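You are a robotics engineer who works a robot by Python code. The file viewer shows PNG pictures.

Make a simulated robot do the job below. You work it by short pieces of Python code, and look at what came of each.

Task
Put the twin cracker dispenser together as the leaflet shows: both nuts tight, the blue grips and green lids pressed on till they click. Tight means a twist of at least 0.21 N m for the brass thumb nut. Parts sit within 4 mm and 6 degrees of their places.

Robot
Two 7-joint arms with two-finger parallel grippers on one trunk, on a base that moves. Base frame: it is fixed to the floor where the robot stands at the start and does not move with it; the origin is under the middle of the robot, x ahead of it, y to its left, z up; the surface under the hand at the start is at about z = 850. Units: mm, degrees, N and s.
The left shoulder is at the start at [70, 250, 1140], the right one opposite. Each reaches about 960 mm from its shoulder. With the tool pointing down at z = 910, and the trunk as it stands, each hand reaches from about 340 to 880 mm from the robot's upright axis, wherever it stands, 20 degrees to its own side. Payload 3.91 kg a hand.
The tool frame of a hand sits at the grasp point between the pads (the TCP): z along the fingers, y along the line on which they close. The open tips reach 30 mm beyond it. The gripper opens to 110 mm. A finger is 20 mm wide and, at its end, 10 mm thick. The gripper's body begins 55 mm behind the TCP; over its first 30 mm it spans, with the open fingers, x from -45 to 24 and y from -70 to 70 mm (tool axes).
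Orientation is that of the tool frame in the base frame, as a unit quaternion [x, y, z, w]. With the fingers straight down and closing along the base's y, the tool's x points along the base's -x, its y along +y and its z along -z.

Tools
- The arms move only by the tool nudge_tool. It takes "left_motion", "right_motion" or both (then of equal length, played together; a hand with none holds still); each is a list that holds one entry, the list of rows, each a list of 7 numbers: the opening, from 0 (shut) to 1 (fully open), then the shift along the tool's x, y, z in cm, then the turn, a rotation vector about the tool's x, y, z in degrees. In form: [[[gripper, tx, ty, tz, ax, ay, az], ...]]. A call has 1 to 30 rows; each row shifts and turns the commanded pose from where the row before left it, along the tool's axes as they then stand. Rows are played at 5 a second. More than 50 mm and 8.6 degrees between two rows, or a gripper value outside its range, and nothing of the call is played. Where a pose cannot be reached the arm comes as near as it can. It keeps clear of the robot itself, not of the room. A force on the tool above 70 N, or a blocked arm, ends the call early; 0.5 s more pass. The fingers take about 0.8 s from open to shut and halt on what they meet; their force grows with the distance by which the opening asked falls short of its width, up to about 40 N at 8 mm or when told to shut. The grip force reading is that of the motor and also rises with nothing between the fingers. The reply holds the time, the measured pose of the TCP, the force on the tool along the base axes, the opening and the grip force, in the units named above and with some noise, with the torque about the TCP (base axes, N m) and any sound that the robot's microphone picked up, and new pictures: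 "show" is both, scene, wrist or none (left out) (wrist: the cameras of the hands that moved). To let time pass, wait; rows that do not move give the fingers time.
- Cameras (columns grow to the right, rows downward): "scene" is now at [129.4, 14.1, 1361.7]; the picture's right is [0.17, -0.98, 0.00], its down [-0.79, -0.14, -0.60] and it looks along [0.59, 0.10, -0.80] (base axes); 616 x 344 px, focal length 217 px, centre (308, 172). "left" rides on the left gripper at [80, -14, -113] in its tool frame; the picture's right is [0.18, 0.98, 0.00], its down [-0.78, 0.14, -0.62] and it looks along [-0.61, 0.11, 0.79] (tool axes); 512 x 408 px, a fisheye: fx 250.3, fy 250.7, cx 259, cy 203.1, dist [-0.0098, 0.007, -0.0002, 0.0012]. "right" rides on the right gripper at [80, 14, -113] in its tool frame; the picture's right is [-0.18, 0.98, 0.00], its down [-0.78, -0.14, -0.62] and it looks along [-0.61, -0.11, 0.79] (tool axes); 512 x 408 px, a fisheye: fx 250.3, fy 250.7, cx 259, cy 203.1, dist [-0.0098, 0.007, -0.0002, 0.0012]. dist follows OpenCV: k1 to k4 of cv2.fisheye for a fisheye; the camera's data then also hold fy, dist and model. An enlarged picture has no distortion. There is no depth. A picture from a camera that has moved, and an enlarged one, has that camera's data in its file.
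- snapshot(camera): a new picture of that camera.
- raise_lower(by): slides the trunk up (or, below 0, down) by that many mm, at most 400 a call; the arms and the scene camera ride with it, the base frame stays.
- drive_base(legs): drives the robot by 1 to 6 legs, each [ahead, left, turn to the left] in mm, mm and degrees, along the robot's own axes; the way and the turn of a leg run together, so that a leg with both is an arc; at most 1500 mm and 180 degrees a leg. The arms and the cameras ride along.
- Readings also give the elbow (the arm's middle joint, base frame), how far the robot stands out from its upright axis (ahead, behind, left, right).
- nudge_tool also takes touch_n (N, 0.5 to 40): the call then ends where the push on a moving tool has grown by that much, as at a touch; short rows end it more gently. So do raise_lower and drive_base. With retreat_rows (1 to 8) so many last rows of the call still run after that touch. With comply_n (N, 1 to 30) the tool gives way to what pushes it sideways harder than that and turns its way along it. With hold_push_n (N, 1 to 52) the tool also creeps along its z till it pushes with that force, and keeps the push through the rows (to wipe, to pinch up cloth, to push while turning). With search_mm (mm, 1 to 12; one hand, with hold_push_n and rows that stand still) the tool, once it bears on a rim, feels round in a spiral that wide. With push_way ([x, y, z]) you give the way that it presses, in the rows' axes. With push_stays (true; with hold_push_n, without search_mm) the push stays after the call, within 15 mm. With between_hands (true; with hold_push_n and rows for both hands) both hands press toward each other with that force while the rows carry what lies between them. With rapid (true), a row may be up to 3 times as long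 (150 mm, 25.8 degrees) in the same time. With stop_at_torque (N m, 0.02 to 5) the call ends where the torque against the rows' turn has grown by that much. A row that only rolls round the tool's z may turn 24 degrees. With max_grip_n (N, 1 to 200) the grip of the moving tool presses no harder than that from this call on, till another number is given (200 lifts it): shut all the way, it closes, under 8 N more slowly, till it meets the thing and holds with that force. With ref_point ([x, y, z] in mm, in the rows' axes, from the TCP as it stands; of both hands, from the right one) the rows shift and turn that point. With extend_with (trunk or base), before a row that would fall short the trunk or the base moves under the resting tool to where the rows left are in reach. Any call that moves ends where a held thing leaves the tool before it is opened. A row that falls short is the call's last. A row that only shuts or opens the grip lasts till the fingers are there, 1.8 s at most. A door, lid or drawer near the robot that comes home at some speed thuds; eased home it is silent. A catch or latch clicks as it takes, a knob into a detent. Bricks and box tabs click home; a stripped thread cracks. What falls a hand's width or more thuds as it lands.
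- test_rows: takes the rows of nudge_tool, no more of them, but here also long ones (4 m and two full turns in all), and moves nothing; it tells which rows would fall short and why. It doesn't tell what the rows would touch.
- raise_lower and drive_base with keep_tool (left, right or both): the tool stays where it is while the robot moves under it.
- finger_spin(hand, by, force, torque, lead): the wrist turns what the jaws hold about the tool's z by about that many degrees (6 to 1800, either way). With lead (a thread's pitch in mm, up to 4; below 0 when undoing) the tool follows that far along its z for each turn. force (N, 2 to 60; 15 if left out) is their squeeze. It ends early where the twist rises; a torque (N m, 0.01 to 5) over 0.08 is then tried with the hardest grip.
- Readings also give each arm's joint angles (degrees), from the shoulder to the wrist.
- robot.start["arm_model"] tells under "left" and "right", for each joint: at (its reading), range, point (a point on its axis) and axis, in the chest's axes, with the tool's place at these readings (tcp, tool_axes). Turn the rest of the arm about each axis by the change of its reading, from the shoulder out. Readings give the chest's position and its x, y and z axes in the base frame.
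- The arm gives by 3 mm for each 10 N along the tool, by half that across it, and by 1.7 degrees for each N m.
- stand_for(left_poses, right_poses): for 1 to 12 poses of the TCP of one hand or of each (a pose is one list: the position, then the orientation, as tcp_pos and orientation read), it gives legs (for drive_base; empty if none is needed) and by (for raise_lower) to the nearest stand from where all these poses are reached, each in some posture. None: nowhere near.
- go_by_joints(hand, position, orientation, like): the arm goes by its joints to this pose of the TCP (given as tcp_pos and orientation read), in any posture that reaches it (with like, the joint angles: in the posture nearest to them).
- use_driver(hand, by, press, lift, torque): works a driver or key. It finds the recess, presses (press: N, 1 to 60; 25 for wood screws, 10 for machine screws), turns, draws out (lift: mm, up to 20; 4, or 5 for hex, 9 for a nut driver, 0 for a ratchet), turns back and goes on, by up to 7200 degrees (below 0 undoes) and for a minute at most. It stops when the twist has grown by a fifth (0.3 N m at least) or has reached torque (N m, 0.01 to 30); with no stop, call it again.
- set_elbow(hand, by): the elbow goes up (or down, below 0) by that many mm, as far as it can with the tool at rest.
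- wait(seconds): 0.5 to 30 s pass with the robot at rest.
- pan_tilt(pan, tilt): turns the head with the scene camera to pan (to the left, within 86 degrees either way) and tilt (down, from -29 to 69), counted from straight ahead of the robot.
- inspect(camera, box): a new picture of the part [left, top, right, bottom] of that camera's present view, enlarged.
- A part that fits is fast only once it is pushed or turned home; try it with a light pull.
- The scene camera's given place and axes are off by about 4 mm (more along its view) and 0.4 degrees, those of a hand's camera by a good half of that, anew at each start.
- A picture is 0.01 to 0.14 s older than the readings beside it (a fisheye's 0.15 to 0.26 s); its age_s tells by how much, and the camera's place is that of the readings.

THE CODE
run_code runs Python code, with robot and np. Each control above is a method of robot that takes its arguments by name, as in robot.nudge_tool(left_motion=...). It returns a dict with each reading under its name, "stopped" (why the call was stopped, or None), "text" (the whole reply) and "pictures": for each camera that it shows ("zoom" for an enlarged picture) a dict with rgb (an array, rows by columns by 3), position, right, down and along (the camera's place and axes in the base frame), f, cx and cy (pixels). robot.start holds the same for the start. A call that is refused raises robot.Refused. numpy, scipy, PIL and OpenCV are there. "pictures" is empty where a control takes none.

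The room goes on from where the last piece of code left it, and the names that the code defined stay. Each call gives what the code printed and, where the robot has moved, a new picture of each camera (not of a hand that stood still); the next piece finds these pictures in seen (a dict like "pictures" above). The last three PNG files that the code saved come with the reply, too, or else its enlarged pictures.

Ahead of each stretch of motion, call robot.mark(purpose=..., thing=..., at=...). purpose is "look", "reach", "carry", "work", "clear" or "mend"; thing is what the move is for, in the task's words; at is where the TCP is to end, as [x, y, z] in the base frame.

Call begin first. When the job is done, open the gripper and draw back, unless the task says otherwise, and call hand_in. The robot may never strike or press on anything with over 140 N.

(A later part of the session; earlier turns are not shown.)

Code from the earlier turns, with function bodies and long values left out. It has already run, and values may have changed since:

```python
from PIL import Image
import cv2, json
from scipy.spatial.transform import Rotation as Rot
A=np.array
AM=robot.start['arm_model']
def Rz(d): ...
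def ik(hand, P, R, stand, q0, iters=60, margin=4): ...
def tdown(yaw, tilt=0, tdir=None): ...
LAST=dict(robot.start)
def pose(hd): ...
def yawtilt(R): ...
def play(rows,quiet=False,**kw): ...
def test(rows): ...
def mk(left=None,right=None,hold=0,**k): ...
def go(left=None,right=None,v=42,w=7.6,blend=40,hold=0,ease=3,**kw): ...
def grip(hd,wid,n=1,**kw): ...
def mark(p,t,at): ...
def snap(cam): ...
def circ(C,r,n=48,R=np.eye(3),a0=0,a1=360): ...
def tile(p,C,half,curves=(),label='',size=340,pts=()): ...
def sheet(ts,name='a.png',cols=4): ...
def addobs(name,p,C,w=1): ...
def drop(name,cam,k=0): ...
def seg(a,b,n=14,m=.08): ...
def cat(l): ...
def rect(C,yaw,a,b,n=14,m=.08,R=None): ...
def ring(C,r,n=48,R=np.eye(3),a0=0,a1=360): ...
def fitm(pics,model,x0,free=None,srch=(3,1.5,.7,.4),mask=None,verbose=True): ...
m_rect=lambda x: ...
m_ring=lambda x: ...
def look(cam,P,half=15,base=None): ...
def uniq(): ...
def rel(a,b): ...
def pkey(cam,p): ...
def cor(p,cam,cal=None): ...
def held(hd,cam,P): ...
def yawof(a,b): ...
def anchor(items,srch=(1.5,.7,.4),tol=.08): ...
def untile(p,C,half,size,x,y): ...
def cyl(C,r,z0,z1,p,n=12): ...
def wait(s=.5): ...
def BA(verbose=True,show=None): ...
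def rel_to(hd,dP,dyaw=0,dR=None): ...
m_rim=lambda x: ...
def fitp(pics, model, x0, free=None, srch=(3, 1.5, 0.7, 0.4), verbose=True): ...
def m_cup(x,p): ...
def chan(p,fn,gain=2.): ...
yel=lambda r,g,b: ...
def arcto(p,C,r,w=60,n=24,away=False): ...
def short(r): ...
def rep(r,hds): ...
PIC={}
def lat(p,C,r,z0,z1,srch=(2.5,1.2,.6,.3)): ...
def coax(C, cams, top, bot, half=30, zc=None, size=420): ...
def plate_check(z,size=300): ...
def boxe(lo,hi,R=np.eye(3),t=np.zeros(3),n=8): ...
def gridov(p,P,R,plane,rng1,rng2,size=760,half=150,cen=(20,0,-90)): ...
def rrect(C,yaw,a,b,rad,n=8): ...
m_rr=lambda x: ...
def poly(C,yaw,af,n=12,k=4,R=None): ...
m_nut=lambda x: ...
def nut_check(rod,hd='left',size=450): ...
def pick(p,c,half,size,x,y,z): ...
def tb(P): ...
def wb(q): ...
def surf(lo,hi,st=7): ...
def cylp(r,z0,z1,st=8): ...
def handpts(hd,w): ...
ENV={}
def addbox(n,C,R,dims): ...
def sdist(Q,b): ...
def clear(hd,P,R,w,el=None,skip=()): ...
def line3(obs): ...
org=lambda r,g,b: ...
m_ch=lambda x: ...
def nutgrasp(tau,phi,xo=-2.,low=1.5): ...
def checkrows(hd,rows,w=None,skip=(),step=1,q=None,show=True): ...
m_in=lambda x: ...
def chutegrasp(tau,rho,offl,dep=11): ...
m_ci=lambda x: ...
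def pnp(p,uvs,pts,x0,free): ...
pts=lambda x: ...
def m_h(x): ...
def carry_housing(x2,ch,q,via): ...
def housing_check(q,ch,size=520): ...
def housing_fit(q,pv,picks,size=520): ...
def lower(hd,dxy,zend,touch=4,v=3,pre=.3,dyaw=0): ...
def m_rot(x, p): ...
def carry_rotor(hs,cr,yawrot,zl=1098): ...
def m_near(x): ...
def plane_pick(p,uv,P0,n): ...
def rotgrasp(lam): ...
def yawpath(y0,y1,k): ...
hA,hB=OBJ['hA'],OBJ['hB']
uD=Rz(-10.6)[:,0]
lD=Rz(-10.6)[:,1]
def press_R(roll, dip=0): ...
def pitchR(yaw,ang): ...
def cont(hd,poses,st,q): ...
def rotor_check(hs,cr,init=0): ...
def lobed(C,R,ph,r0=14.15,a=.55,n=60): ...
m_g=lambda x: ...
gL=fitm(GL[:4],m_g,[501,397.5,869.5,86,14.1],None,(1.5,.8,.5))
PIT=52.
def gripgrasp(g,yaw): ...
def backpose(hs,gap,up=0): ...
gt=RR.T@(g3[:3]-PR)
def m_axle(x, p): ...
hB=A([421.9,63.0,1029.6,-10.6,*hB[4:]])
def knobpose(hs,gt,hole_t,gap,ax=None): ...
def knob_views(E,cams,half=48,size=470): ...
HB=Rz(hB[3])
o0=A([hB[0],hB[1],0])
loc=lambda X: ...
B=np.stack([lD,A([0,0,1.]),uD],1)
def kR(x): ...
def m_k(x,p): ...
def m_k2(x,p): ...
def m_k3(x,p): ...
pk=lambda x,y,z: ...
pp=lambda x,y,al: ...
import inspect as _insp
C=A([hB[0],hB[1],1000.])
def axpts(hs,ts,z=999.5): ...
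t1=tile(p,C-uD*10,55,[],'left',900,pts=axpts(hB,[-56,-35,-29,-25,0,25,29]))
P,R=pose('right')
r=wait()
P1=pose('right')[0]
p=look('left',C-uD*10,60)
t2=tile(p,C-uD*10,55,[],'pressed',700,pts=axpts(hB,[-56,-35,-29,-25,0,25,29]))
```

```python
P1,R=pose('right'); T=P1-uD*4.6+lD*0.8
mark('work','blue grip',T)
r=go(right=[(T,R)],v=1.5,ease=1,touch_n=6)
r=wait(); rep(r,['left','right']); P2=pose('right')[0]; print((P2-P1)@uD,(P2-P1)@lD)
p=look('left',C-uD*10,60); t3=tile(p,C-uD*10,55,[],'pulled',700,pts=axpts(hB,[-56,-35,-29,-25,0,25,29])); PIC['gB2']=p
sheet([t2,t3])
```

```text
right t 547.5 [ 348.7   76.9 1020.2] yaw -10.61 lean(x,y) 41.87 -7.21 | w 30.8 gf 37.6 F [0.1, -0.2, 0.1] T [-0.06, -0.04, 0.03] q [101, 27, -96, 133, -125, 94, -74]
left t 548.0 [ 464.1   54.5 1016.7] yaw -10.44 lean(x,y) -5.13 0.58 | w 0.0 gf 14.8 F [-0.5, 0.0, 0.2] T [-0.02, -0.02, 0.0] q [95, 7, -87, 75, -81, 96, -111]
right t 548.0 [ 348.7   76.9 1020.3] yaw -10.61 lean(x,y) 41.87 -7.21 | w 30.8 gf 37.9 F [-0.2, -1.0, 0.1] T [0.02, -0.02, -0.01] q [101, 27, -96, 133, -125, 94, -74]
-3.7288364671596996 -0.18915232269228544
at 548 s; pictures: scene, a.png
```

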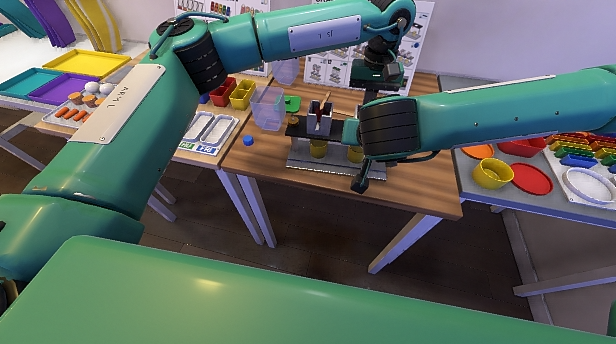

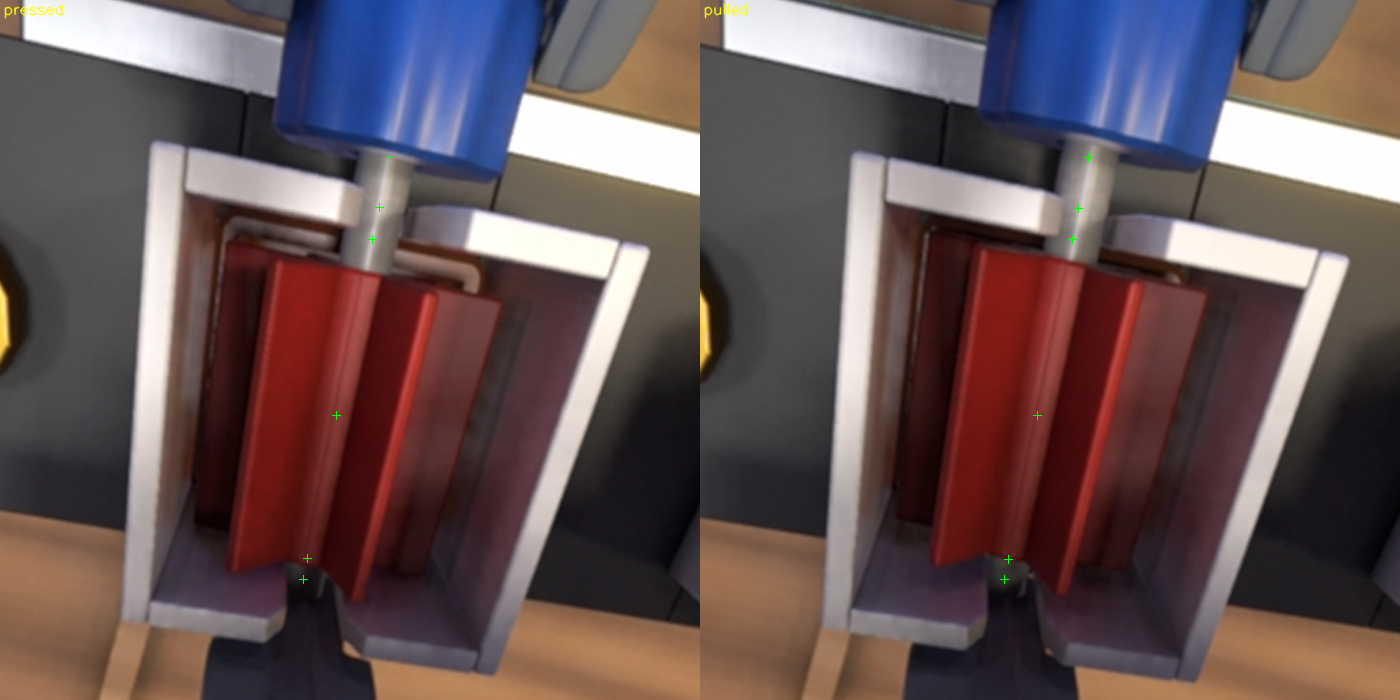

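```python
print(list(ENV))
x,y,th=LAST['robot x, y, heading']; st=(x,y,th,LAST['chest position'][2]); print(st)
qL=A(LAST['left_joint angles']); print(AM['left']['range'],AM['right']['range'])
uA=Rz(hA[3])[:,0]; EA=A([hA[0],hA[1],999.5])-uA*47
for pit in [52,60,66,72,80,90]:
    R=pitchR(hA[3],pit); q=qL.copy(); out=[]
    tau=90-pit; ax_t=R.T@uA
    for gap in [30,8,-12]:
        M=EA-uA*(gap+10.5); P=M-R@A([0,0,22.])
        q,e,el=ik('left',P,R,st,q,200); out.append((e,np.round(q).astype(int).tolist(),np.round(el).astype(int).tolist()))
    print(pit,out)
```

```text
['leaf', 'leaf2', 'wall', 'table', 'foot', 'hopF', 'hopN', 'lidR', 'lidRk', 'lidL', 'disp', 'dbase', 'hA', 'hB']
(-123.3, 225.2, -10.4, 1137.6)
[[-66.0, 170.0], [-23.0, 147.0], [-147.0, 147.0], [2.0, 144.0], [-164.0, 164.0], [-115.0, 115.0], [-172.0, 172.0]] [[-66.0, 170.0], [-23.0, 147.0], [-147.0, 147.0], [2.0, 144.0], [-164.0, 164.0], [-115.0, 115.0], [-172.0, 172.0]]
52 [(0.0, [104, 23, -104, 138, -134, 98, -63], [373, 530, 1229]), (0.0, [104, 24, -105, 136, -135, 95, -66], [371, 539, 1228]), (0.0, [104, 25, -105, 133, -136, 92, -69], [370, 545, 1227])]
60 [(1.4, [105, 20, -110, 140, -143, 102, -58], [375, 509, 1233]), (0.0, [105, 22, -110, 138, -144, 98, -61], [373, 521, 1234]), (0.0, [106, 23, -111, 135, -145, 95, -63], [372, 528, 1235])]
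66 [(5.3, [106, 16, -114, 140, -148, 106, -54], [376, 486, 1241]), (0.0, [107, 19, -115, 138, -150, 101, -56], [373, 502, 1244]), (0.0, [107, 20, -116, 136, -151, 98, -57], [372, 510, 1246])]
72 [(6.4, [106, 13, -119, 140, -154, 110, -50], [377, 465, 1240]), (0.0, [107, 16, -120, 139, -156, 105, -52], [374, 482, 1246]), (0.0, [108, 17, -120, 136, -157, 102, -53], [373, 491, 1249])]
80 [(3.3, [117, 1, -132, 140, -152, 110, -31], [343, 384, 1310]), (0.0, [118, 2, -134, 138, -154, 106, -32], [342, 397, 1318]), (0.0, [119, 4, -135, 136, -155, 102, -33], [341, 406, 1322])]
90 [(4.3, [125, -16, -143, 139, -145, 111, -10], [281, 280, 1346]), (2.8, [122, -10, -143, 136, -151, 111, -18], [308, 316, 1334]), (0.0, [120, -6, -143, 134, -157, 111, -23], [326, 344, 1322])]
at 548 s; pictures: none, as the robot has not moved
```

```python
P,R=pose('right')
pts=[P+R@A([x,y,z]) for x in(-10,10) for y in(-15.4,15.4) for z in (0,10,20,30)]
p=look('left',P+R@A([0,0,20.]),45); t1=tile(p,P+R@A([0,0,20.]),40,[],'left',750,pts=pts)
p=look('right',P+R@A([0,0,20.]),45); t2=tile(p,P+R@A([0,0,20.]),40,[],'right',750,pts=pts)
sheet([t1,t2])
```

```text
at 548 s; pictures: a.png
```

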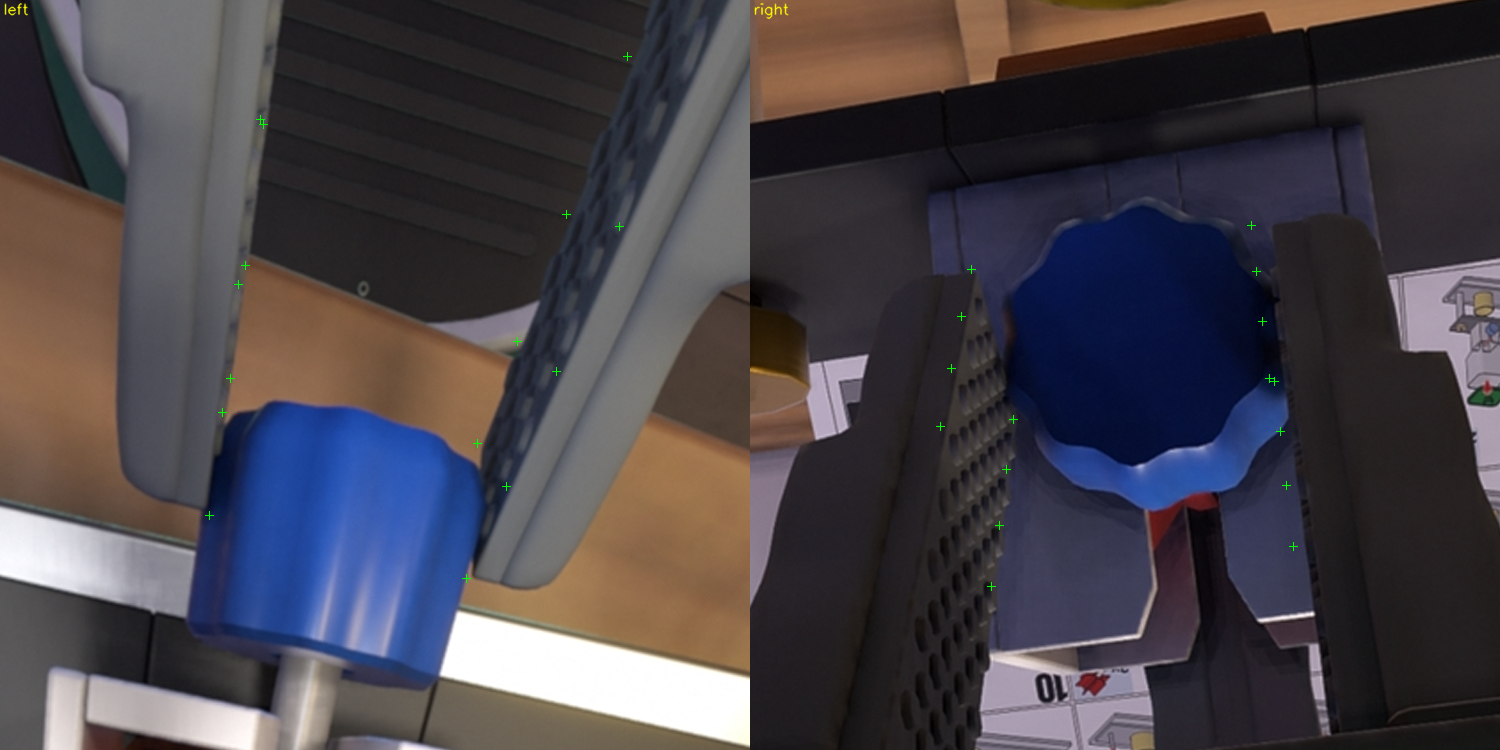

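```python
def gripgrasp2(g,yaw,pit,o):
    tau=90-pit; R0=tdown(yaw); hdg=np.degrees(np.arctan2(R0[1,0],R0[0,0])); R=tdown(yaw,tau,hdg); M=A([g[0],g[1],862.1]); return M-R@A(o),R
print({k:(np.round(v[0]).tolist(),np.round(v[2]).tolist()) for k,v in ENV.items()})
for pit,o in [(60,[-2.5,0,23.8]),(66,[-2.5,0,23.4])]:
  for yaw in [13.5,49.5,85.5,121.5,157.5]:
    P,R=gripgrasp2(gL,yaw,pit,o); q,e,el=ik('left',P,R,st,qL,300); c=clear('left',P,R,46,el)
    print(pit,yaw,np.round(P),e,np.round(q).astype(int).tolist(),c[:4])
```

```text
{'leaf': ([869.0, -1.0, 984.0], [2.0, 210.0, 152.0]), 'leaf2': ([1016.0, 557.0, 984.0], [2.0, 210.0, 152.0]), 'wall': ([1065.0, 15.0, 1000.0], [50.0, 1000.0, 500.0]), 'table': ([676.0, 118.0, 802.0], [350.0, 1000.0, 50.0]), 'foot': ([886.0, -5.0, 854.0], [90.0, 210.0, 2.0]), 'hopF': ([858.0, 290.0, 912.0], [45.0, 45.0, 61.0]), 'hopN': ([581.0, 329.0, 912.0], [45.0, 45.0, 61.0]), 'lidR': ([548.0, -208.0, 860.0], [48.0, 48.0, 9.0]), 'lidRk': ([548.0, -208.0, 875.0], [13.0, 13.0, 18.0]), 'lidL': ([700.0, 281.0, 860.0], [48.0, 48.0, 9.0]), 'disp': ([431.0, 120.0, 917.0], [42.0, 145.0, 67.0]), 'dbase': ([431.0, 120.0, 857.0], [63.0, 145.0, 6.0]), 'hA': ([442.0, 175.0, 999.0], [29.0, 29.0, 30.0]), 'hB': ([422.0, 63.0, 999.0], [29.0, 29.0, 30.0])}
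60 13.5 [510. 400. 884.] 0.1 [80, 44, -88, 79, -70, 100, -121] [(-26.2, 'body', 'hopN'), (-8.0, 'finger', 'hopN'), (1.0, 'finger', 'table'), (6.7, 'wrist', 'hopN')]
60 49.5 [507. 405. 884.] 0.0 [77, 53, -84, 87, -67, 84, -90] [(-10.3, 'body', 'hopN'), (1.0, 'finger', 'table'), (6.1, 'finger', 'hopN'), (35.7, 'cam', 'hopN')]
60 85.5 [501. 407. 884.] 0.0 [75, 62, -83, 99, -74, 65, -53] [(1.0, 'finger', 'table'), (11.9, 'finger', 'hopN'), (27.0, 'body', 'hopN'), (39.8, 'cam', 'hopN')]
60 121.5 [496. 406. 884.] 0.0 [75, 66, -86, 112, -97, 53, -3] [(1.0, 'finger', 'table'), (23.1, 'finger', 'hopN'), (50.4, 'cam', 'hopN'), (51.1, 'body', 'hopN')]
60 157.5 [492. 401. 884.] 0.0 [75, 63, -87, 119, -124, 64, 51] [(1.0, 'finger', 'table'), (37.4, 'finger', 'hopN'), (55.2, 'cam', 'hopN'), (60.8, 'body', 'hopN')]
66 13.5 [508. 399. 884.] 0.0 [81, 46, -89, 84, -74, 96, -118] [(-26.3, 'body', 'hopN'), (-2.0, 'finger', 'hopN'), (1.0, 'finger', 'table'), (9.4, 'wrist', 'hopN')]
66 49.5 [505. 403. 884.] 0.0 [79, 53, -86, 90, -73, 83, -86] [(-11.6, 'body', 'hopN'), (1.0, 'finger', 'table'), (6.1, 'finger', 'hopN'), (32.4, 'wrist', 'hopN')]
66 85.5 [501. 405. 884.] 0.0 [78, 60, -86, 100, -79, 68, -48] [(1.0, 'finger', 'table'), (11.9, 'finger', 'hopN'), (18.8, 'body', 'hopN'), (34.6, 'cam', 'hopN')]
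66 121.5 [497. 404. 884.] 0.0 [79, 64, -88, 110, -97, 60, -1] [(1.0, 'finger', 'table'), (22.9, 'finger', 'hopN'), (41.4, 'cam', 'hopN'), (42.8, 'body', 'hopN')]
66 157.5 [494. 400. 884.] 0.0 [79, 61, -90, 116, -116, 67, 48] [(1.0, 'finger', 'table'), (37.3, 'finger', 'hopN'), (45.2, 'cam', 'hopN'), (52.5, 'body', 'hopN')]
at 548 s; pictures: none, as the robot has not moved
```

```python
PIT=66.; oG=A([-2.5,0,23.4]); PG,RG=gripgrasp2(gL,85.5,PIT,oG)
Pr,Rr=pose('right'); Pl,Rl=pose('left')
Tr=Pr-Rr[:,2]*42-uD*6; Tl=Pl+uD*14+A([0,0,62])
addbox('knobB',A([hB[0],hB[1],999.5])-uD*46,Rz(-10.6),[22,32,32])
mark('clear','blue grip',Tr)
r=grip('right',48,1,quiet=True)
rows=mk(left=[(Pl+uD*10+A([0,0,6]),Rl,0,6),(Tl,Rl,0)],right=[(Tr,Rr,48/110)],v=22,ease=2)
print(test(rows))
r=play(rows)
```

```text
every row is in reach
left t 550.0 [ 477.3   52.6 1078.3] yaw -10.44 lean(x,y) -5.13 0.58 | w 0.0 gf 14.5 F [-0.7, -0.8, -0.3] T [0.0, 0.0, 0.0] q [100, 5, -84, 69, -78, 101, -114]
right t 550.0 [ 314.9   83.2 1050.1] yaw -10.58 lean(x,y) 41.78 -7.10 | w 48.3 gf 0.2 F [0.2, 0.3, 0.2] T [0.0, 0.02, 0.02] q [105, 26, -92, 136, -118, 98, -72]
at 550 s; pictures: scene, right, left
```

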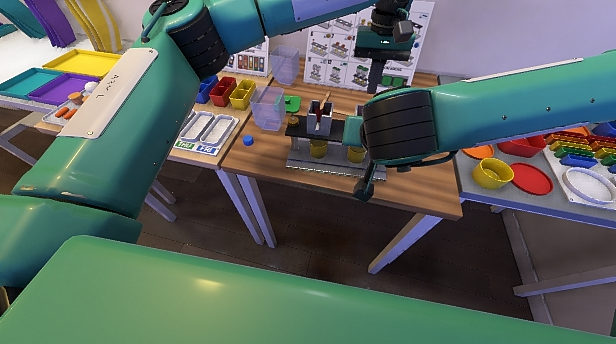

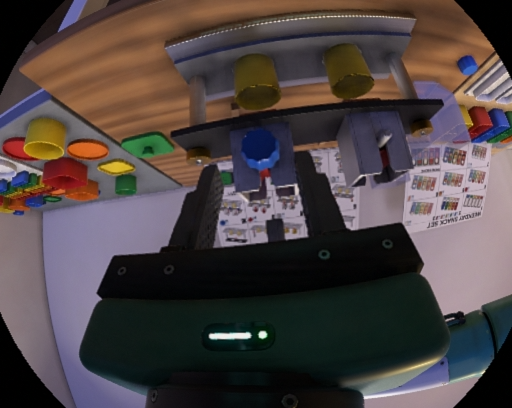

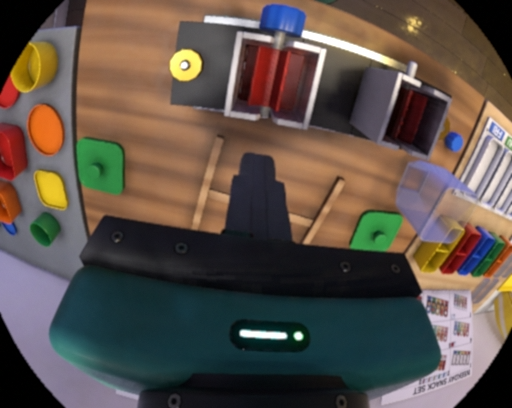

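```python
Pl,Rl=pose('left'); Hv=PG-RG[:,2]*42
Rm=Rot.from_matrix(Rl)*Rot.from_rotvec((Rot.from_matrix(Rl).inv()*Rot.from_matrix(RG)).as_rotvec()*.72)
rows=mk(left=[(A([488,345,1072.]),Rm.as_matrix(),.42,70),(Hv,RG,.42)])
out=checkrows('left',rows['left']); print(test(rows),len(rows['left']))
```

```text
min clearance [(13.1, 13, ('finger', 'hopN'), 0.0), (14.4, 12, ('finger', 'hopN'), 0.0), (14.6, 4, ('finger', 'hA'), 0.0), (16.3, 14, ('finger', 'hopN'), 0.0)] ik 0.2
every row is in reach 16
at 550 s; pictures: scene
```

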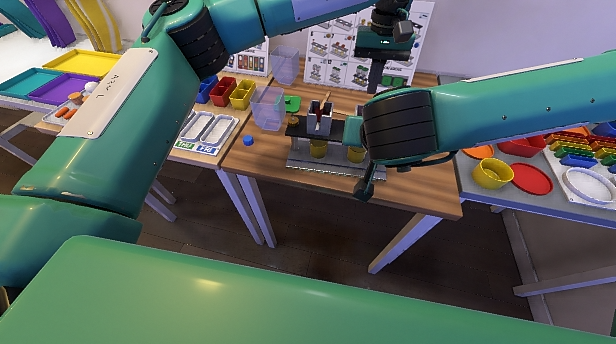

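```python
rows=mk(left=[(A([490,150,1090.]),None,None,40) if False else (A([484,385,1092.]),Rm.as_matrix(),.42,80),(Hv,RG,.42)])
out=checkrows('left',rows['left']); t=test(rows); print(t,len(rows['left']))
assert 'every row' in t and min(o[0] for o in out)>12
mark('reach','blue grip',PG)
r=play(rows,max_grip_n=200); r=wait(); rep(r,['left'])
G=A([gL[0],gL[1],872.5]); p=look('left',G,32); ps=look('scene',G,32)
x=fitm([p],m_g,[gL[0],gL[1],872.6,gL[3],gL[4]],free=[0,1,3])
sheet([tile(p,G,28,[m_g(x)[0]],'left',600),tile(ps,G,28,[m_g(x)[0]],'scene',600)]); PIC['gripL2']=p
```

```text
min clearance [(17.7, 13, ('finger', 'hopN'), 0.0), (18.5, 14, ('finger', 'hopN'), 0.0), (20.0, 15, ('finger', 'hopN'), 0.2), (20.6, 12, ('finger', 'hopN'), 0.0)] ik 0.2
every row is in reach 16
left t 554.2 [504.9 420.5 922.5] yaw 85.39 lean(x,y) -1.73 -23.78 | w 46.1 gf 0.1 F [-0.7, -0.2, -0.6] T [0.0, -0.03, 0.03] q [81, 63, -85, 102, -77, 72, -49]
left t 554.7 [504.9 420.5 922.5] yaw 85.39 lean(x,y) -1.73 -23.78 | w 46.1 gf 0.1 F [0.2, -0.5, -0.6] T [0.02, 0.01, 0.03] q [81, 63, -85, 102, -77, 72, -49]
fit [500.62 398.38 872.6   85.43  14.08] med err 0.05
at 555 s; pictures: scene, left, a.png
```

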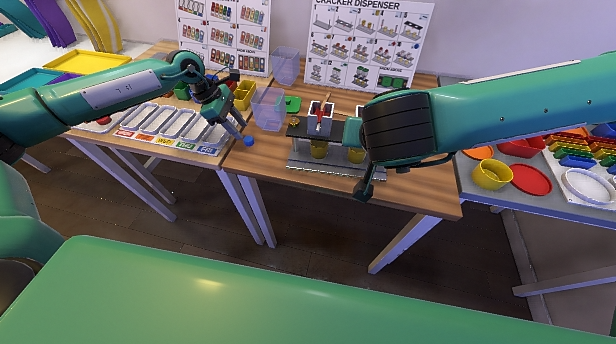

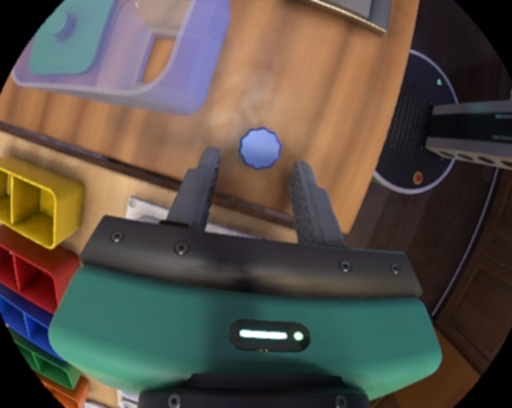

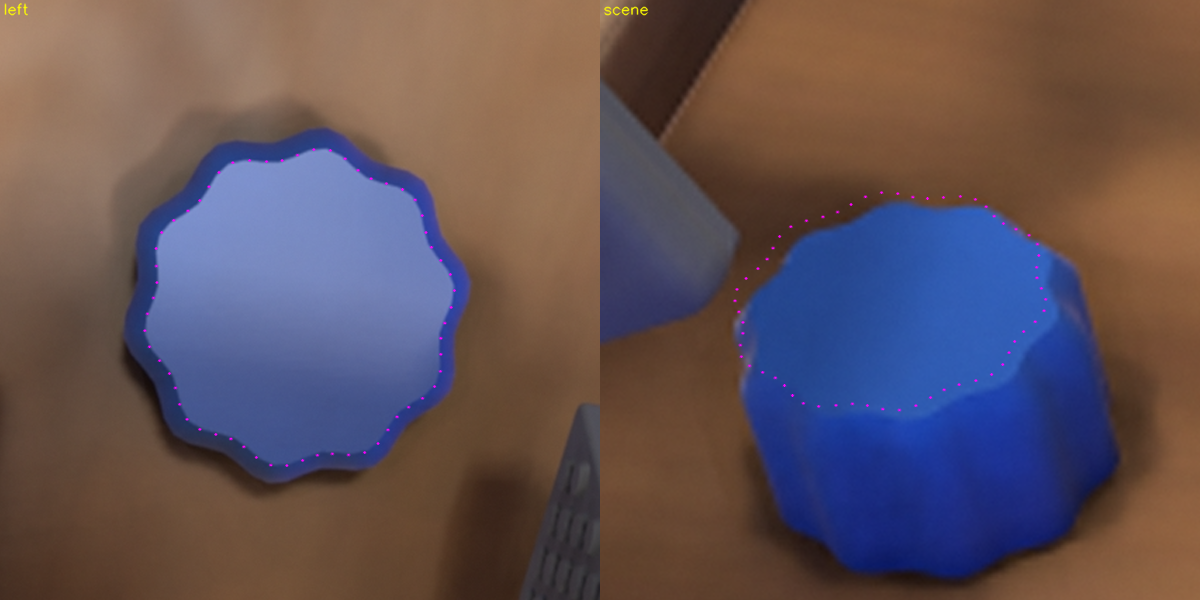

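```python
x2=fitm([p],m_g,x,free=[0,1,2,3]); 
gL=A([x[0],x[1],872.6,x[3],14.08]); PG,RG=gripgrasp2(gL,gL[3],PIT,oG); print(PG)
r=go(left=[(PG-RG[:,2]*7,RG)],v=16,ease=2,quiet=True)
r=go(left=[(PG,RG)],v=3.5,ease=1,touch_n=3); r=wait(); rep(r,['left'])
P,R=pose('left'); print('knob centre in tool',R.T@(A([gL[0],gL[1],862.1])-P),'lowest tip z',min((P+R@A([a,b,30.]))[2] for a in(-10,10) for b in(-25,25)))
p=look('left',G,40); x3=fitm([p],m_g,gL,free=[0,1,3]); sheet([tile(p,G,40,[m_g(x3)[0]],'left',700)])
```

```text
fit [500.55 398.35 871.39  85.4   14.08] med err 0.01
[501.19 405.6  884.49]
left t 557.0 [500.  405.5 885.1] yaw 85.44 lean(x,y) -1.89 -24.43 | w 46.1 gf 0.0 F [0.1, 0.3, -0.8] T [0.0, 0.01, -0.03] q [78, 62, -86, 102, -79, 68, -48]
left t 557.5 [500.  405.5 885.2] yaw 85.44 lean(x,y) -1.89 -24.43 | w 46.1 gf 0.0 F [0.6, 0.3, -0.9] T [-0.02, -0.01, -0.02] q [78, 62, -86, 102, -79, 68, -48]
knob centre in tool [-3.18 -1.18 23.94] lowest tip z 853.7531587288098
fit [500.1  399.01 872.6   85.21  14.08] med err 0.04
at 558 s; pictures: scene, left, a.png
```

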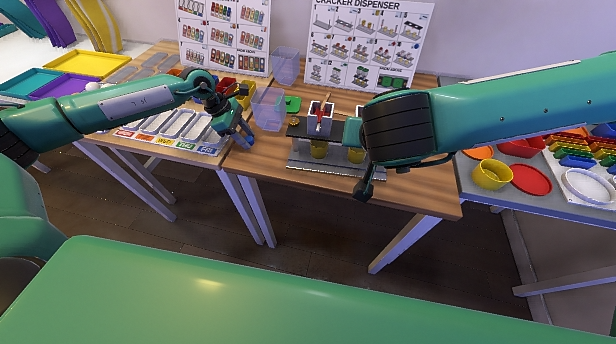

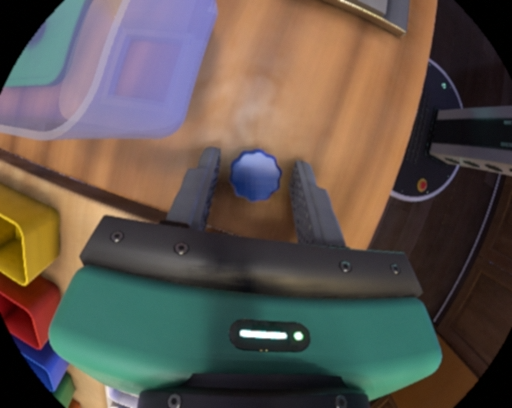

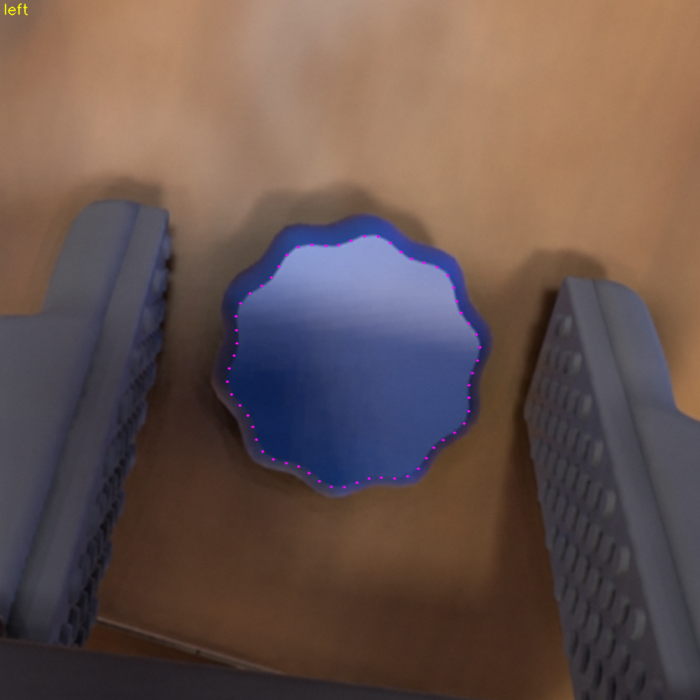

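```python
r=grip('left',0,1,max_grip_n=25); r=wait(); rep(r,['left'])
P,R=pose('left')
def m_gt(x):
    # knob top face in the tool frame of the left hand: x,y,z, tilt about tool y, tilt about tool x, phase
    P,R=pose('left'); K=R@Rot.from_euler('yx',[x[3],x[4]],degrees=True).as_matrix()@K0
    return lobed(P+R@A(x[:3]),K,x[5],14.08)
K0=RG.T.copy()
p=look('left',G,40); g0=R.T@(A([x3[0],x3[1],872.])-P)
xg=fitm([p],m_gt,np.r_[g0,0,0,85.3],free=[0,1,2,5]); print(g0)
sheet([tile(p,G,40,[m_gt(xg)[0]],'left',700)]); PIC['gLheld0']=p
```

```text
left t 558.5 [500.5 405.8 885.2] yaw 85.40 lean(x,y) -2.05 -24.26 | w 31.1 gf 23.5 F [0.5, 0.3, -0.5] T [0.01, 0.0, -0.02] q [78, 62, -86, 101, -79, 68, -48]
left t 559.0 [500.5 405.8 885.2] yaw 85.48 lean(x,y) -2.03 -24.25 | w 31.1 gf 23.0 F [-0.1, -0.4, 0.9] T [0.02, 0.0, 0.02] q [78, 62, -86, 101, -79, 68, -48]
fit [ 3.92 -2.68  8.86  0.    0.   85.44] med err 0.08
[ 0.75 -0.18 14.83]
at 559 s; pictures: scene, left, a.png
```

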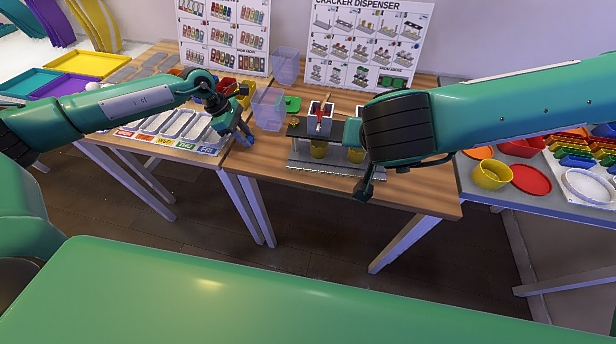

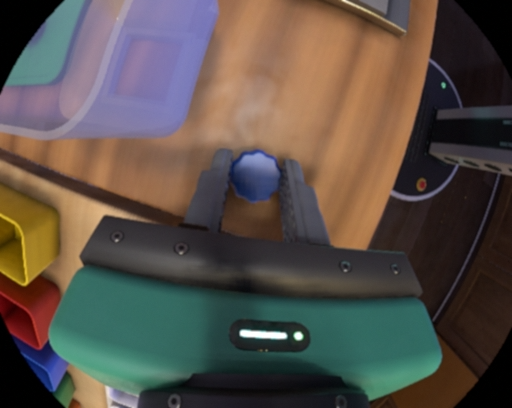

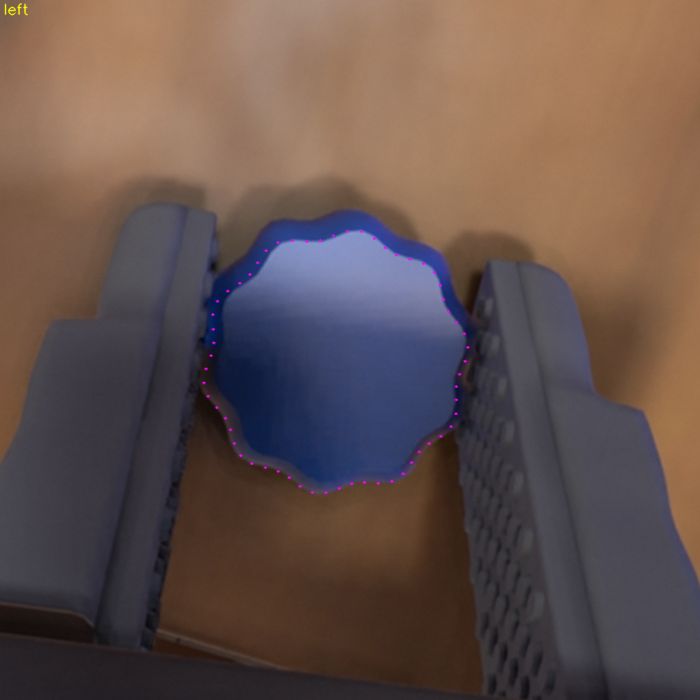

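```python
xg=fitm([p],m_gt,np.r_[g0,0,0,85.3],free=[0,1,2,5],srch=(1,.6,.4)); 
gtL=xg[:3].copy(); holeL=RG.T@A([0,0,-1.]); print(gtL,holeL)
PK,RK=knobpose(hA,gtL,holeL,11); print(PK,yawtilt(RK))
PB,RB=backpose(hA,14,25); print(PB,yawtilt(RB))
Pl,Rl=pose('left'); Pr,Rr=pose('right')
def slerp(R0,R1,f): return (Rot.from_matrix(R0)*Rot.from_rotvec((Rot.from_matrix(R0).inv()*Rot.from_matrix(R1)).as_rotvec()*f)).as_matrix()
wl=[(Pl+A([-3,8,45.]),Rl,0,25),(A([385,375,1010.]),slerp(Rl,RK,.45),0,70),(PK-uD*8+lD*55+A([0,0,6]),slerp(Rl,RK,.93),0,30),(PK,RK,0)]
wr=[(Pr+A([25,5,55.]),slerp(Rr,RB,.3),.25,40),(PB+uD*8+A([0,0,62]),RB,0,30),(PB,RB,0)]
rows=mk(left=wl,right=wr,v=36)
o1=checkrows('left',rows['left'],w=31); o2=checkrows('right',rows['right']); print(test(rows),len(rows['left']))
```

```text
fit [ 3.52 -1.92  9.78  0.    0.   85.17] med err 0.08
[ 3.52 -1.92  9.78] [-0.41  0.    0.91]
[ 357.48  193.21 1006.19] yaw -10.66 lean(x,y) 63.88 -9.70
[ 495.32  165.33 1042.06] yaw -10.66 lean(x,y) -4.91 0.92
min clearance [(13.0, 0, ('finger', 'table'), 0.1), (18.8, 20, ('finger', 'disp'), 0.2), (20.5, 19, ('finger', 'disp'), 0.0), (23.6, 18, ('finger', 'disp'), 0.0)] ik 2.7
min clearance [(13.0, 20, ('finger', 'hA'), 0.0), (13.6, 19, ('finger', 'hA'), 0.1), (14.8, 18, ('finger', 'hA'), 0.2), (19.5, 17, ('finger', 'hA'), 0.2)] ik 0.3
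every row is in reach 21
at 559 s; pictures: scene
```

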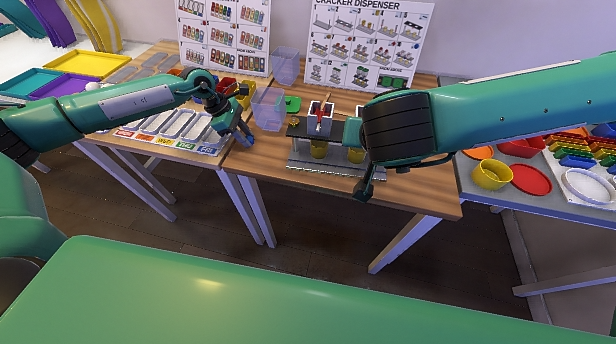

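```python
gtL=g0.copy(); t0=tile(p,G,28,[m_gt(np.r_[g0,0,0,85.3])[0]],'before lift',560)
PK,RK=knobpose(hA,gtL,holeL,12); print(PK)
wl=[(Pl+A([-3,8,45.]),Rl,0,25),(A([390,375,1010.]),slerp(Rl,RK,.45),0,70),(PK-uD*6+lD*55+A([0,0,6]),slerp(Rl,RK,.9),0,30),(PK,RK,0)]
rows=mk(left=wl,right=wr,v=34)
o1=checkrows('left',rows['left'],w=31); t=test(rows); print(t,len(rows['left']))
assert 'every row' in t
mark('carry','blue grip',PK)
r=play(rows); r=wait(); rep(r,['left','right'])
uA=Rz(hA[3])[:,0]; EA=A([hA[0],hA[1],999.5])-uA*47
pv,cc=knob_views(EA,['left','right'],size=560)
im=np.array(Image.open('a.png')); Image.fromarray(np.hstack([t0,im])).save('a.png')
```

```text
[ 350.54  192.75 1005.72]
min clearance [(12.7, 0, ('finger', 'table'), 0.1), (24.0, 13, ('finger', 'disp'), 0.0), (24.6, 1, ('finger', 'hopN'), 0.0), (24.8, 19, ('finger', 'disp'), 0.2)] ik 1.5
every row is in reach 20
left t 564.2 [ 349.1  190.9 1005. ] yaw -10.41 lean(x,y) 64.19 -9.43 | w 31.1 gf 22.8 F [-0.4, 0.6, 0.2] T [-0.03, 0.01, -0.02] q [112, 15, -120, 140, -147, 101, -49]
right t 564.2 [ 493.7  163.3 1041.8] yaw -10.56 lean(x,y) -4.77 0.67 | w 0.0 gf 30.5 F [-0.1, 0.4, -0.9] T [-0.01, -0.03, -0.01] q [97, 6, -85, 73, -81, 99, -113]
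left t 564.7 [ 348.9  190.9 1005. ] yaw -10.41 lean(x,y) 64.19 -9.43 | w 31.1 gf 22.9 F [-0.1, -0.5, 0.0] T [-0.04, 0.02, 0.01] q [112, 15, -120, 140, -147, 101, -49]
right t 564.7 [ 493.6  163.5 1041.8] yaw -10.56 lean(x,y) -4.77 0.67 | w 0.0 gf 31.0 F [0.0, 0.8, 0.1] T [-0.03, 0.0, 0.01] q [97, 6, -85, 73, -81, 99, -113]
at 565 s; pictures: scene, right, left, a.png
```

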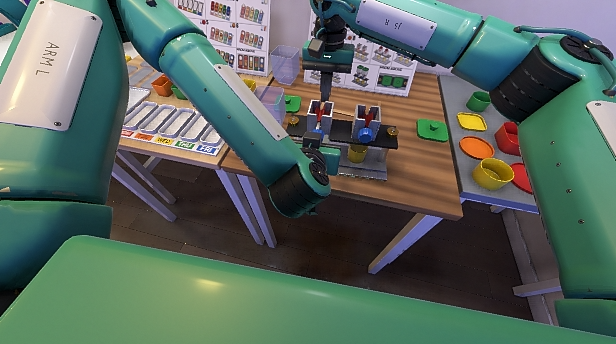

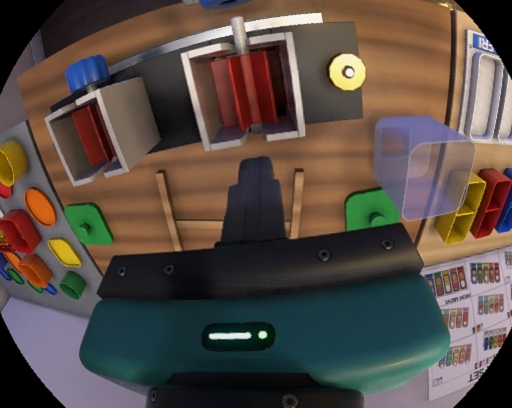

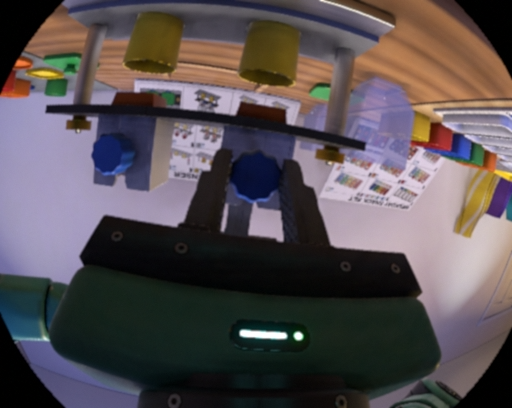

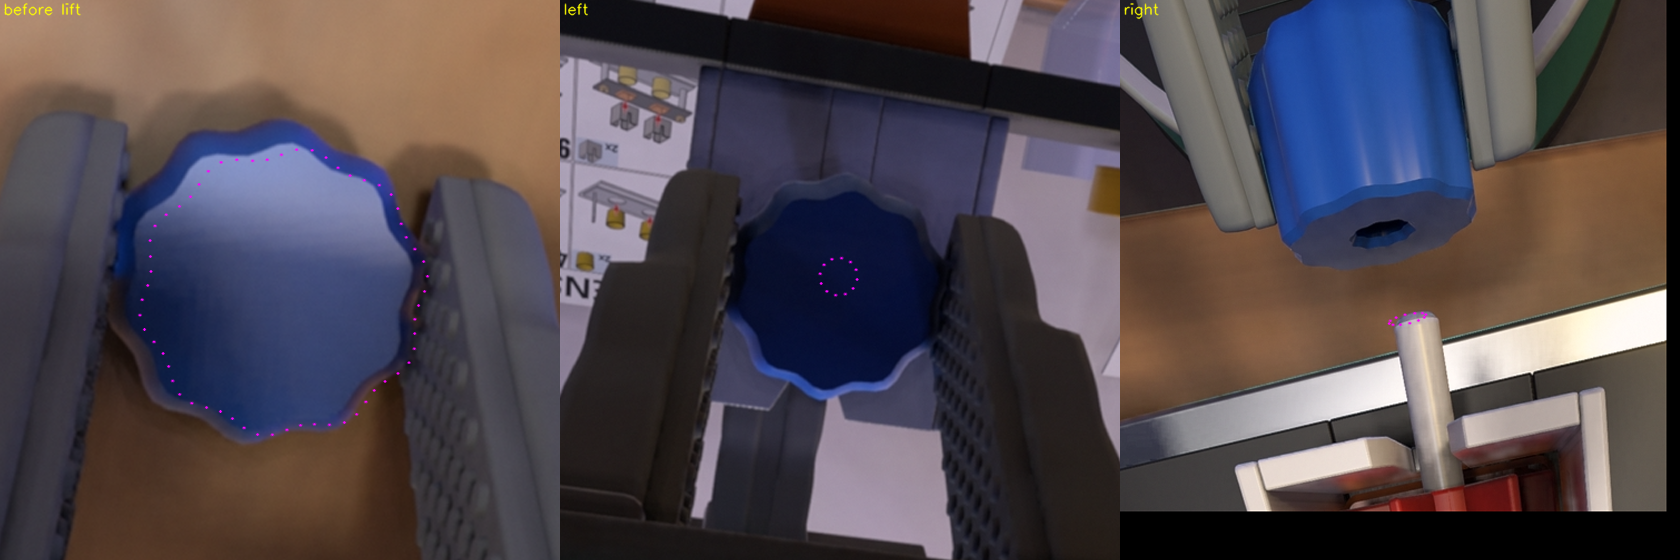

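```python
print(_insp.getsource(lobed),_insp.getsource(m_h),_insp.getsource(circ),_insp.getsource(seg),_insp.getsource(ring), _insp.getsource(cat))
HA=A([hA[0],hA[1],1029.3])
pR=look('right',HA-uD*8,48); pS=look('scene',HA-uD*15,48); pL=look('left',HA-uD*29-A([0,0,30]),45)
xr=fitm([pR],m_h,hA,free=[0,1,2,3]); xs=fitm([pS],m_h,hA,free=[0,1,3])
sheet([tile(pR,HA-uD*8,45,[m_h(xr)[0]],'right',750),tile(pS,HA-uD*15,45,[m_h(xs)[0]],'scene',750)])
```

```text
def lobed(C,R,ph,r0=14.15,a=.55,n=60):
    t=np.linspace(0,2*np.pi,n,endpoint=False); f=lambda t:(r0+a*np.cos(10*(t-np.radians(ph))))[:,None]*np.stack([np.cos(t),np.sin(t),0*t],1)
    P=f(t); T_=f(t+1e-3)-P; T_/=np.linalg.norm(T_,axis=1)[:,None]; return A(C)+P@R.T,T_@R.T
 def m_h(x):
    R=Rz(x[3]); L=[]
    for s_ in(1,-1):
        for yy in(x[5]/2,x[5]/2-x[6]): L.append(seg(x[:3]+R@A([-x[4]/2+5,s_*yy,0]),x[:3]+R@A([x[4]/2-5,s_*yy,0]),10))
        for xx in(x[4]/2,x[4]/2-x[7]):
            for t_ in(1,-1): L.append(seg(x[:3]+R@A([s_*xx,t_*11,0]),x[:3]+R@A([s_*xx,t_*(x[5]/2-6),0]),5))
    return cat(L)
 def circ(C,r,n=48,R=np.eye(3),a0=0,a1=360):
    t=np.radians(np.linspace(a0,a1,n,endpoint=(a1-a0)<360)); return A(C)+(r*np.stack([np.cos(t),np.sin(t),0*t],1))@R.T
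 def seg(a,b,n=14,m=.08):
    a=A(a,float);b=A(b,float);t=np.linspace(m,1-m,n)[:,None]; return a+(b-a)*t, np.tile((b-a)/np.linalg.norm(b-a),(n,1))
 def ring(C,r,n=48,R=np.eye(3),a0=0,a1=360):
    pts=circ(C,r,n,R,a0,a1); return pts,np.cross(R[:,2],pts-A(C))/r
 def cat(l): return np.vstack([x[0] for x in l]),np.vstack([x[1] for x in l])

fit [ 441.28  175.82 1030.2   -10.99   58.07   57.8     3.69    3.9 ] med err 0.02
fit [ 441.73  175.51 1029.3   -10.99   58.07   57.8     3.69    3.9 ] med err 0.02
at 565 s; pictures: a.png
```

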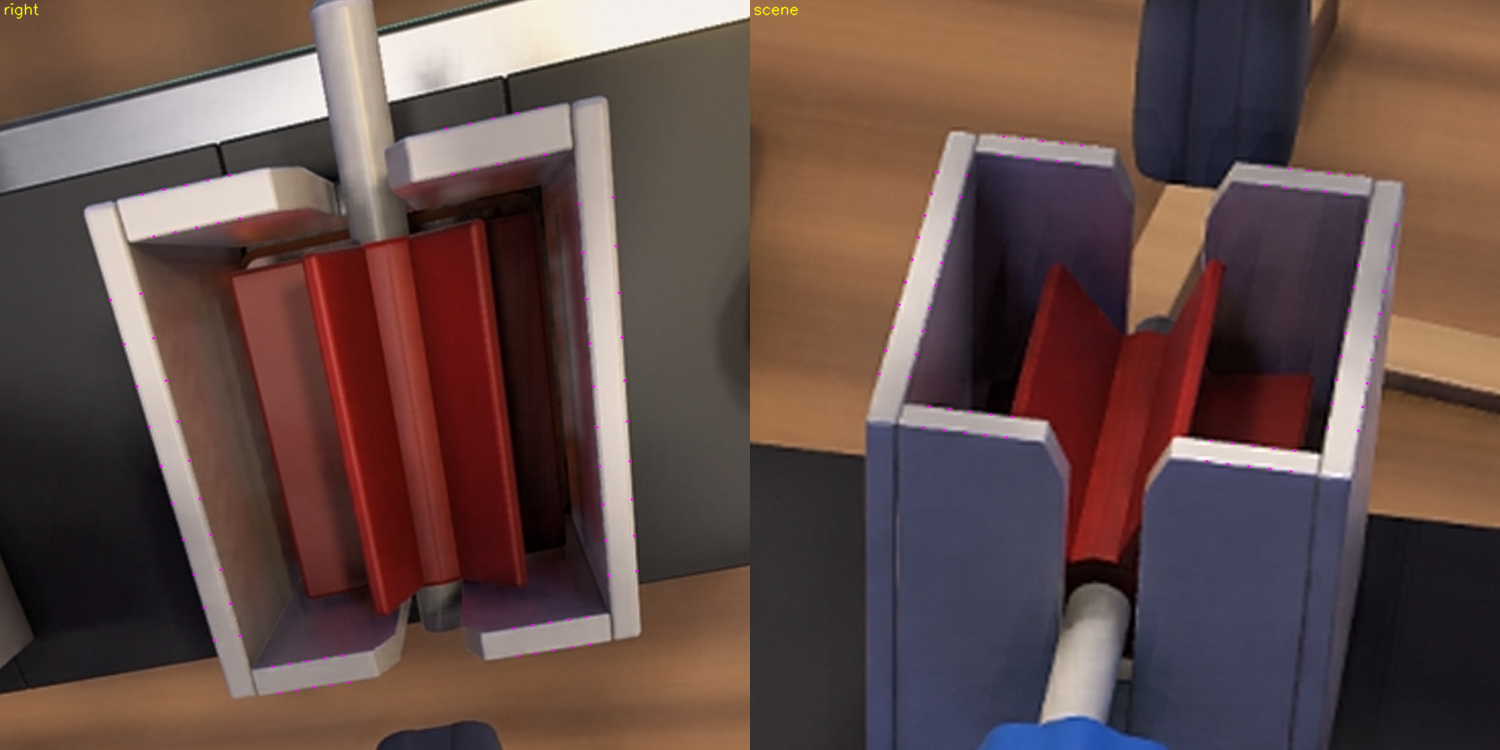

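```python
hA=A(hA,float).copy(); hA[:4]=[441.6,175.6,1029.6,-10.95]; uA=Rz(hA[3])[:,0]; lA=Rz(hA[3])[:,1]; zz=A([0,0,1.]); oA=A([hA[0],hA[1],0]); HAm=Rz(hA[3]); BA_=np.stack([lA,zz,uA],1)
def shifted(p,d): q=dict(p); q['position']=A(p['position'])+d; return q
dR=hA[:3]-xr[:3]; dS=hA[:3]-A([xs[0],xs[1],1029.3])
KC=oA+HAm@A([-62,0,999.5])
vR=shifted(look('right',KC,34),dR); vS=shifted(look('scene',KC,34),dS); vL=look('left',KC,40)
def W(u,l,z): return oA+HAm@A([u,l,z])
def m_ax(x,p):
    # axle: end u,l,z, radius, yaw ; silhouette lines + end ring
    E=W(*x[:3]); d=Rz(hA[3]+x[4])[:,0]; v=p['position']-E; n=np.cross(d,v); n/=np.linalg.norm(n)
    return cat([seg(E+s*n*x[3]+d*1.5,E+s*n*x[3]+d*16,10) for s in(1,-1)])
xa=fitp([vR],m_ax,[-47,.8,999.5,3.3,0],free=[1,3,4],srch=(1.5,.7,.4)); xa2=fitp([vS],m_ax,[-42,.8,999.5,3.3,0],free=[1,3],srch=(1.5,.7,.4))
P,R=pose('left'); M0=HAm.T@(P+R@(gtL+holeL*10.5)-oA); print('nominal knob centre',M0, 'axis',HAm.T@R@holeL)
def kRA(x): return Rot.from_rotvec(lA*np.radians(x[3])+A([0,0,np.radians(x[4])])).as_matrix()@BA_
def m_kA(x,p):
    R=kRA(x); M=W(*x[:3]); a=R[:,2]
    if p['cam']=='right': return cat([lobed(M+a*x[6]/2,R,x[5],14.08),ring(M+a*x[6]/2,x[7],24,R)])
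    return lobed(M-a*x[6]/2,R,x[5],14.08)
x0=np.r_[M0,0,0,18,21,4.2]
sheet([tile(v,KC,30,[m_kA(x0,v)[0],m_ax(xa,v)[0],circ(W(*xa[:3]),3.3,16,BA_)],v['cam'],600) for v in(vL,vR,vS)])
```

```text
fit [-47.     0.86 999.5    3.96  -0.03] med err 0.01
fit [-42.     0.67 999.5    3.9    0.  ] med err 0.02
nominal knob centre [-70.15  -2.52 998.37] axis [1.   0.01 0.  ]
at 565 s; pictures: a.png
```

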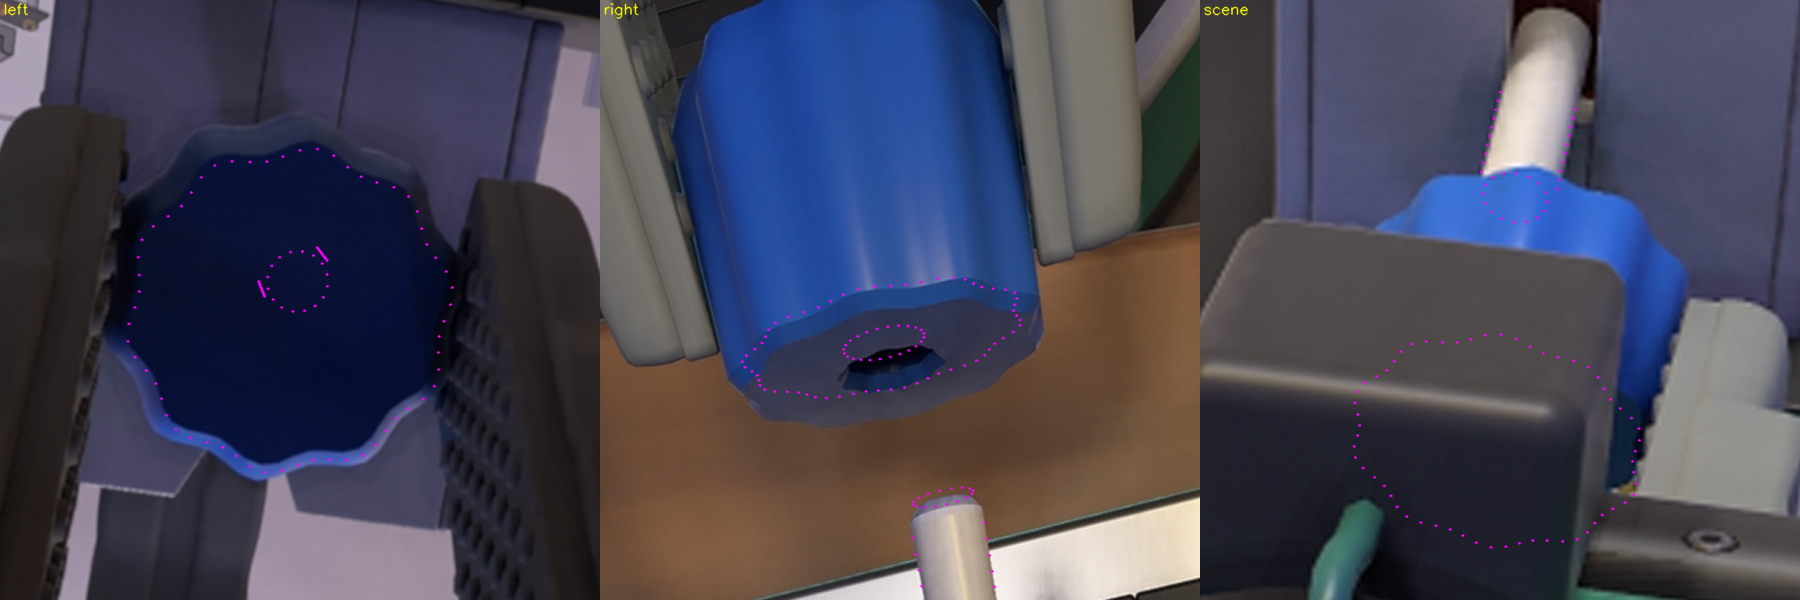

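```python
def m_fw(x):
    c=lambda u,l,z:W(u,l+x[0],z+x[1])
    return cat([seg(c(-29.03,s*28.9,970),c(-29.03,s*28.9,981),8) for s in(1,-1)]+[seg(c(-29.03,s*12,1029.6),c(-29.03,s*20,1029.6),6) for s in(1,-1)]+[seg(c(-29.03,s*25.1,970),c(-29.03,s*25.1,981),8) for s in(1,-1)])
xf=fitm([vL],m_fw,[0,0],srch=(2,1,.5)); dL=-(lA*xf[0]+zz*xf[1]); vL2=shifted(vL,dL)
x0=np.r_[M0+A([2.6,0,0]),0,0,18,21,5.2]
xk1=fitp([vR],m_kA,x0,free=[0,1,5,7],srch=(1.2,.7,.4))
xk2=fitp([vL2],m_kA,x0,free=[1,2,5],srch=(1.2,.7,.4))
sheet([tile(vL2,KC,38,[m_kA(xk2,vL2)[0],m_fw([0,0])[0]],'left',800),tile(vR,KC,24,[m_kA(xk1,vR)[0]],'right',800)])
```

```text
fit [-0.3  0.3] med err 0.05
fit [-67.75  -2.43 998.37   0.     0.    19.62  21.     4.82] med err 0.03
fit [-67.55  -2.46 997.86   0.     0.    18.31  21.     5.2 ] med err 0.07
at 565 s; pictures: a.png
```

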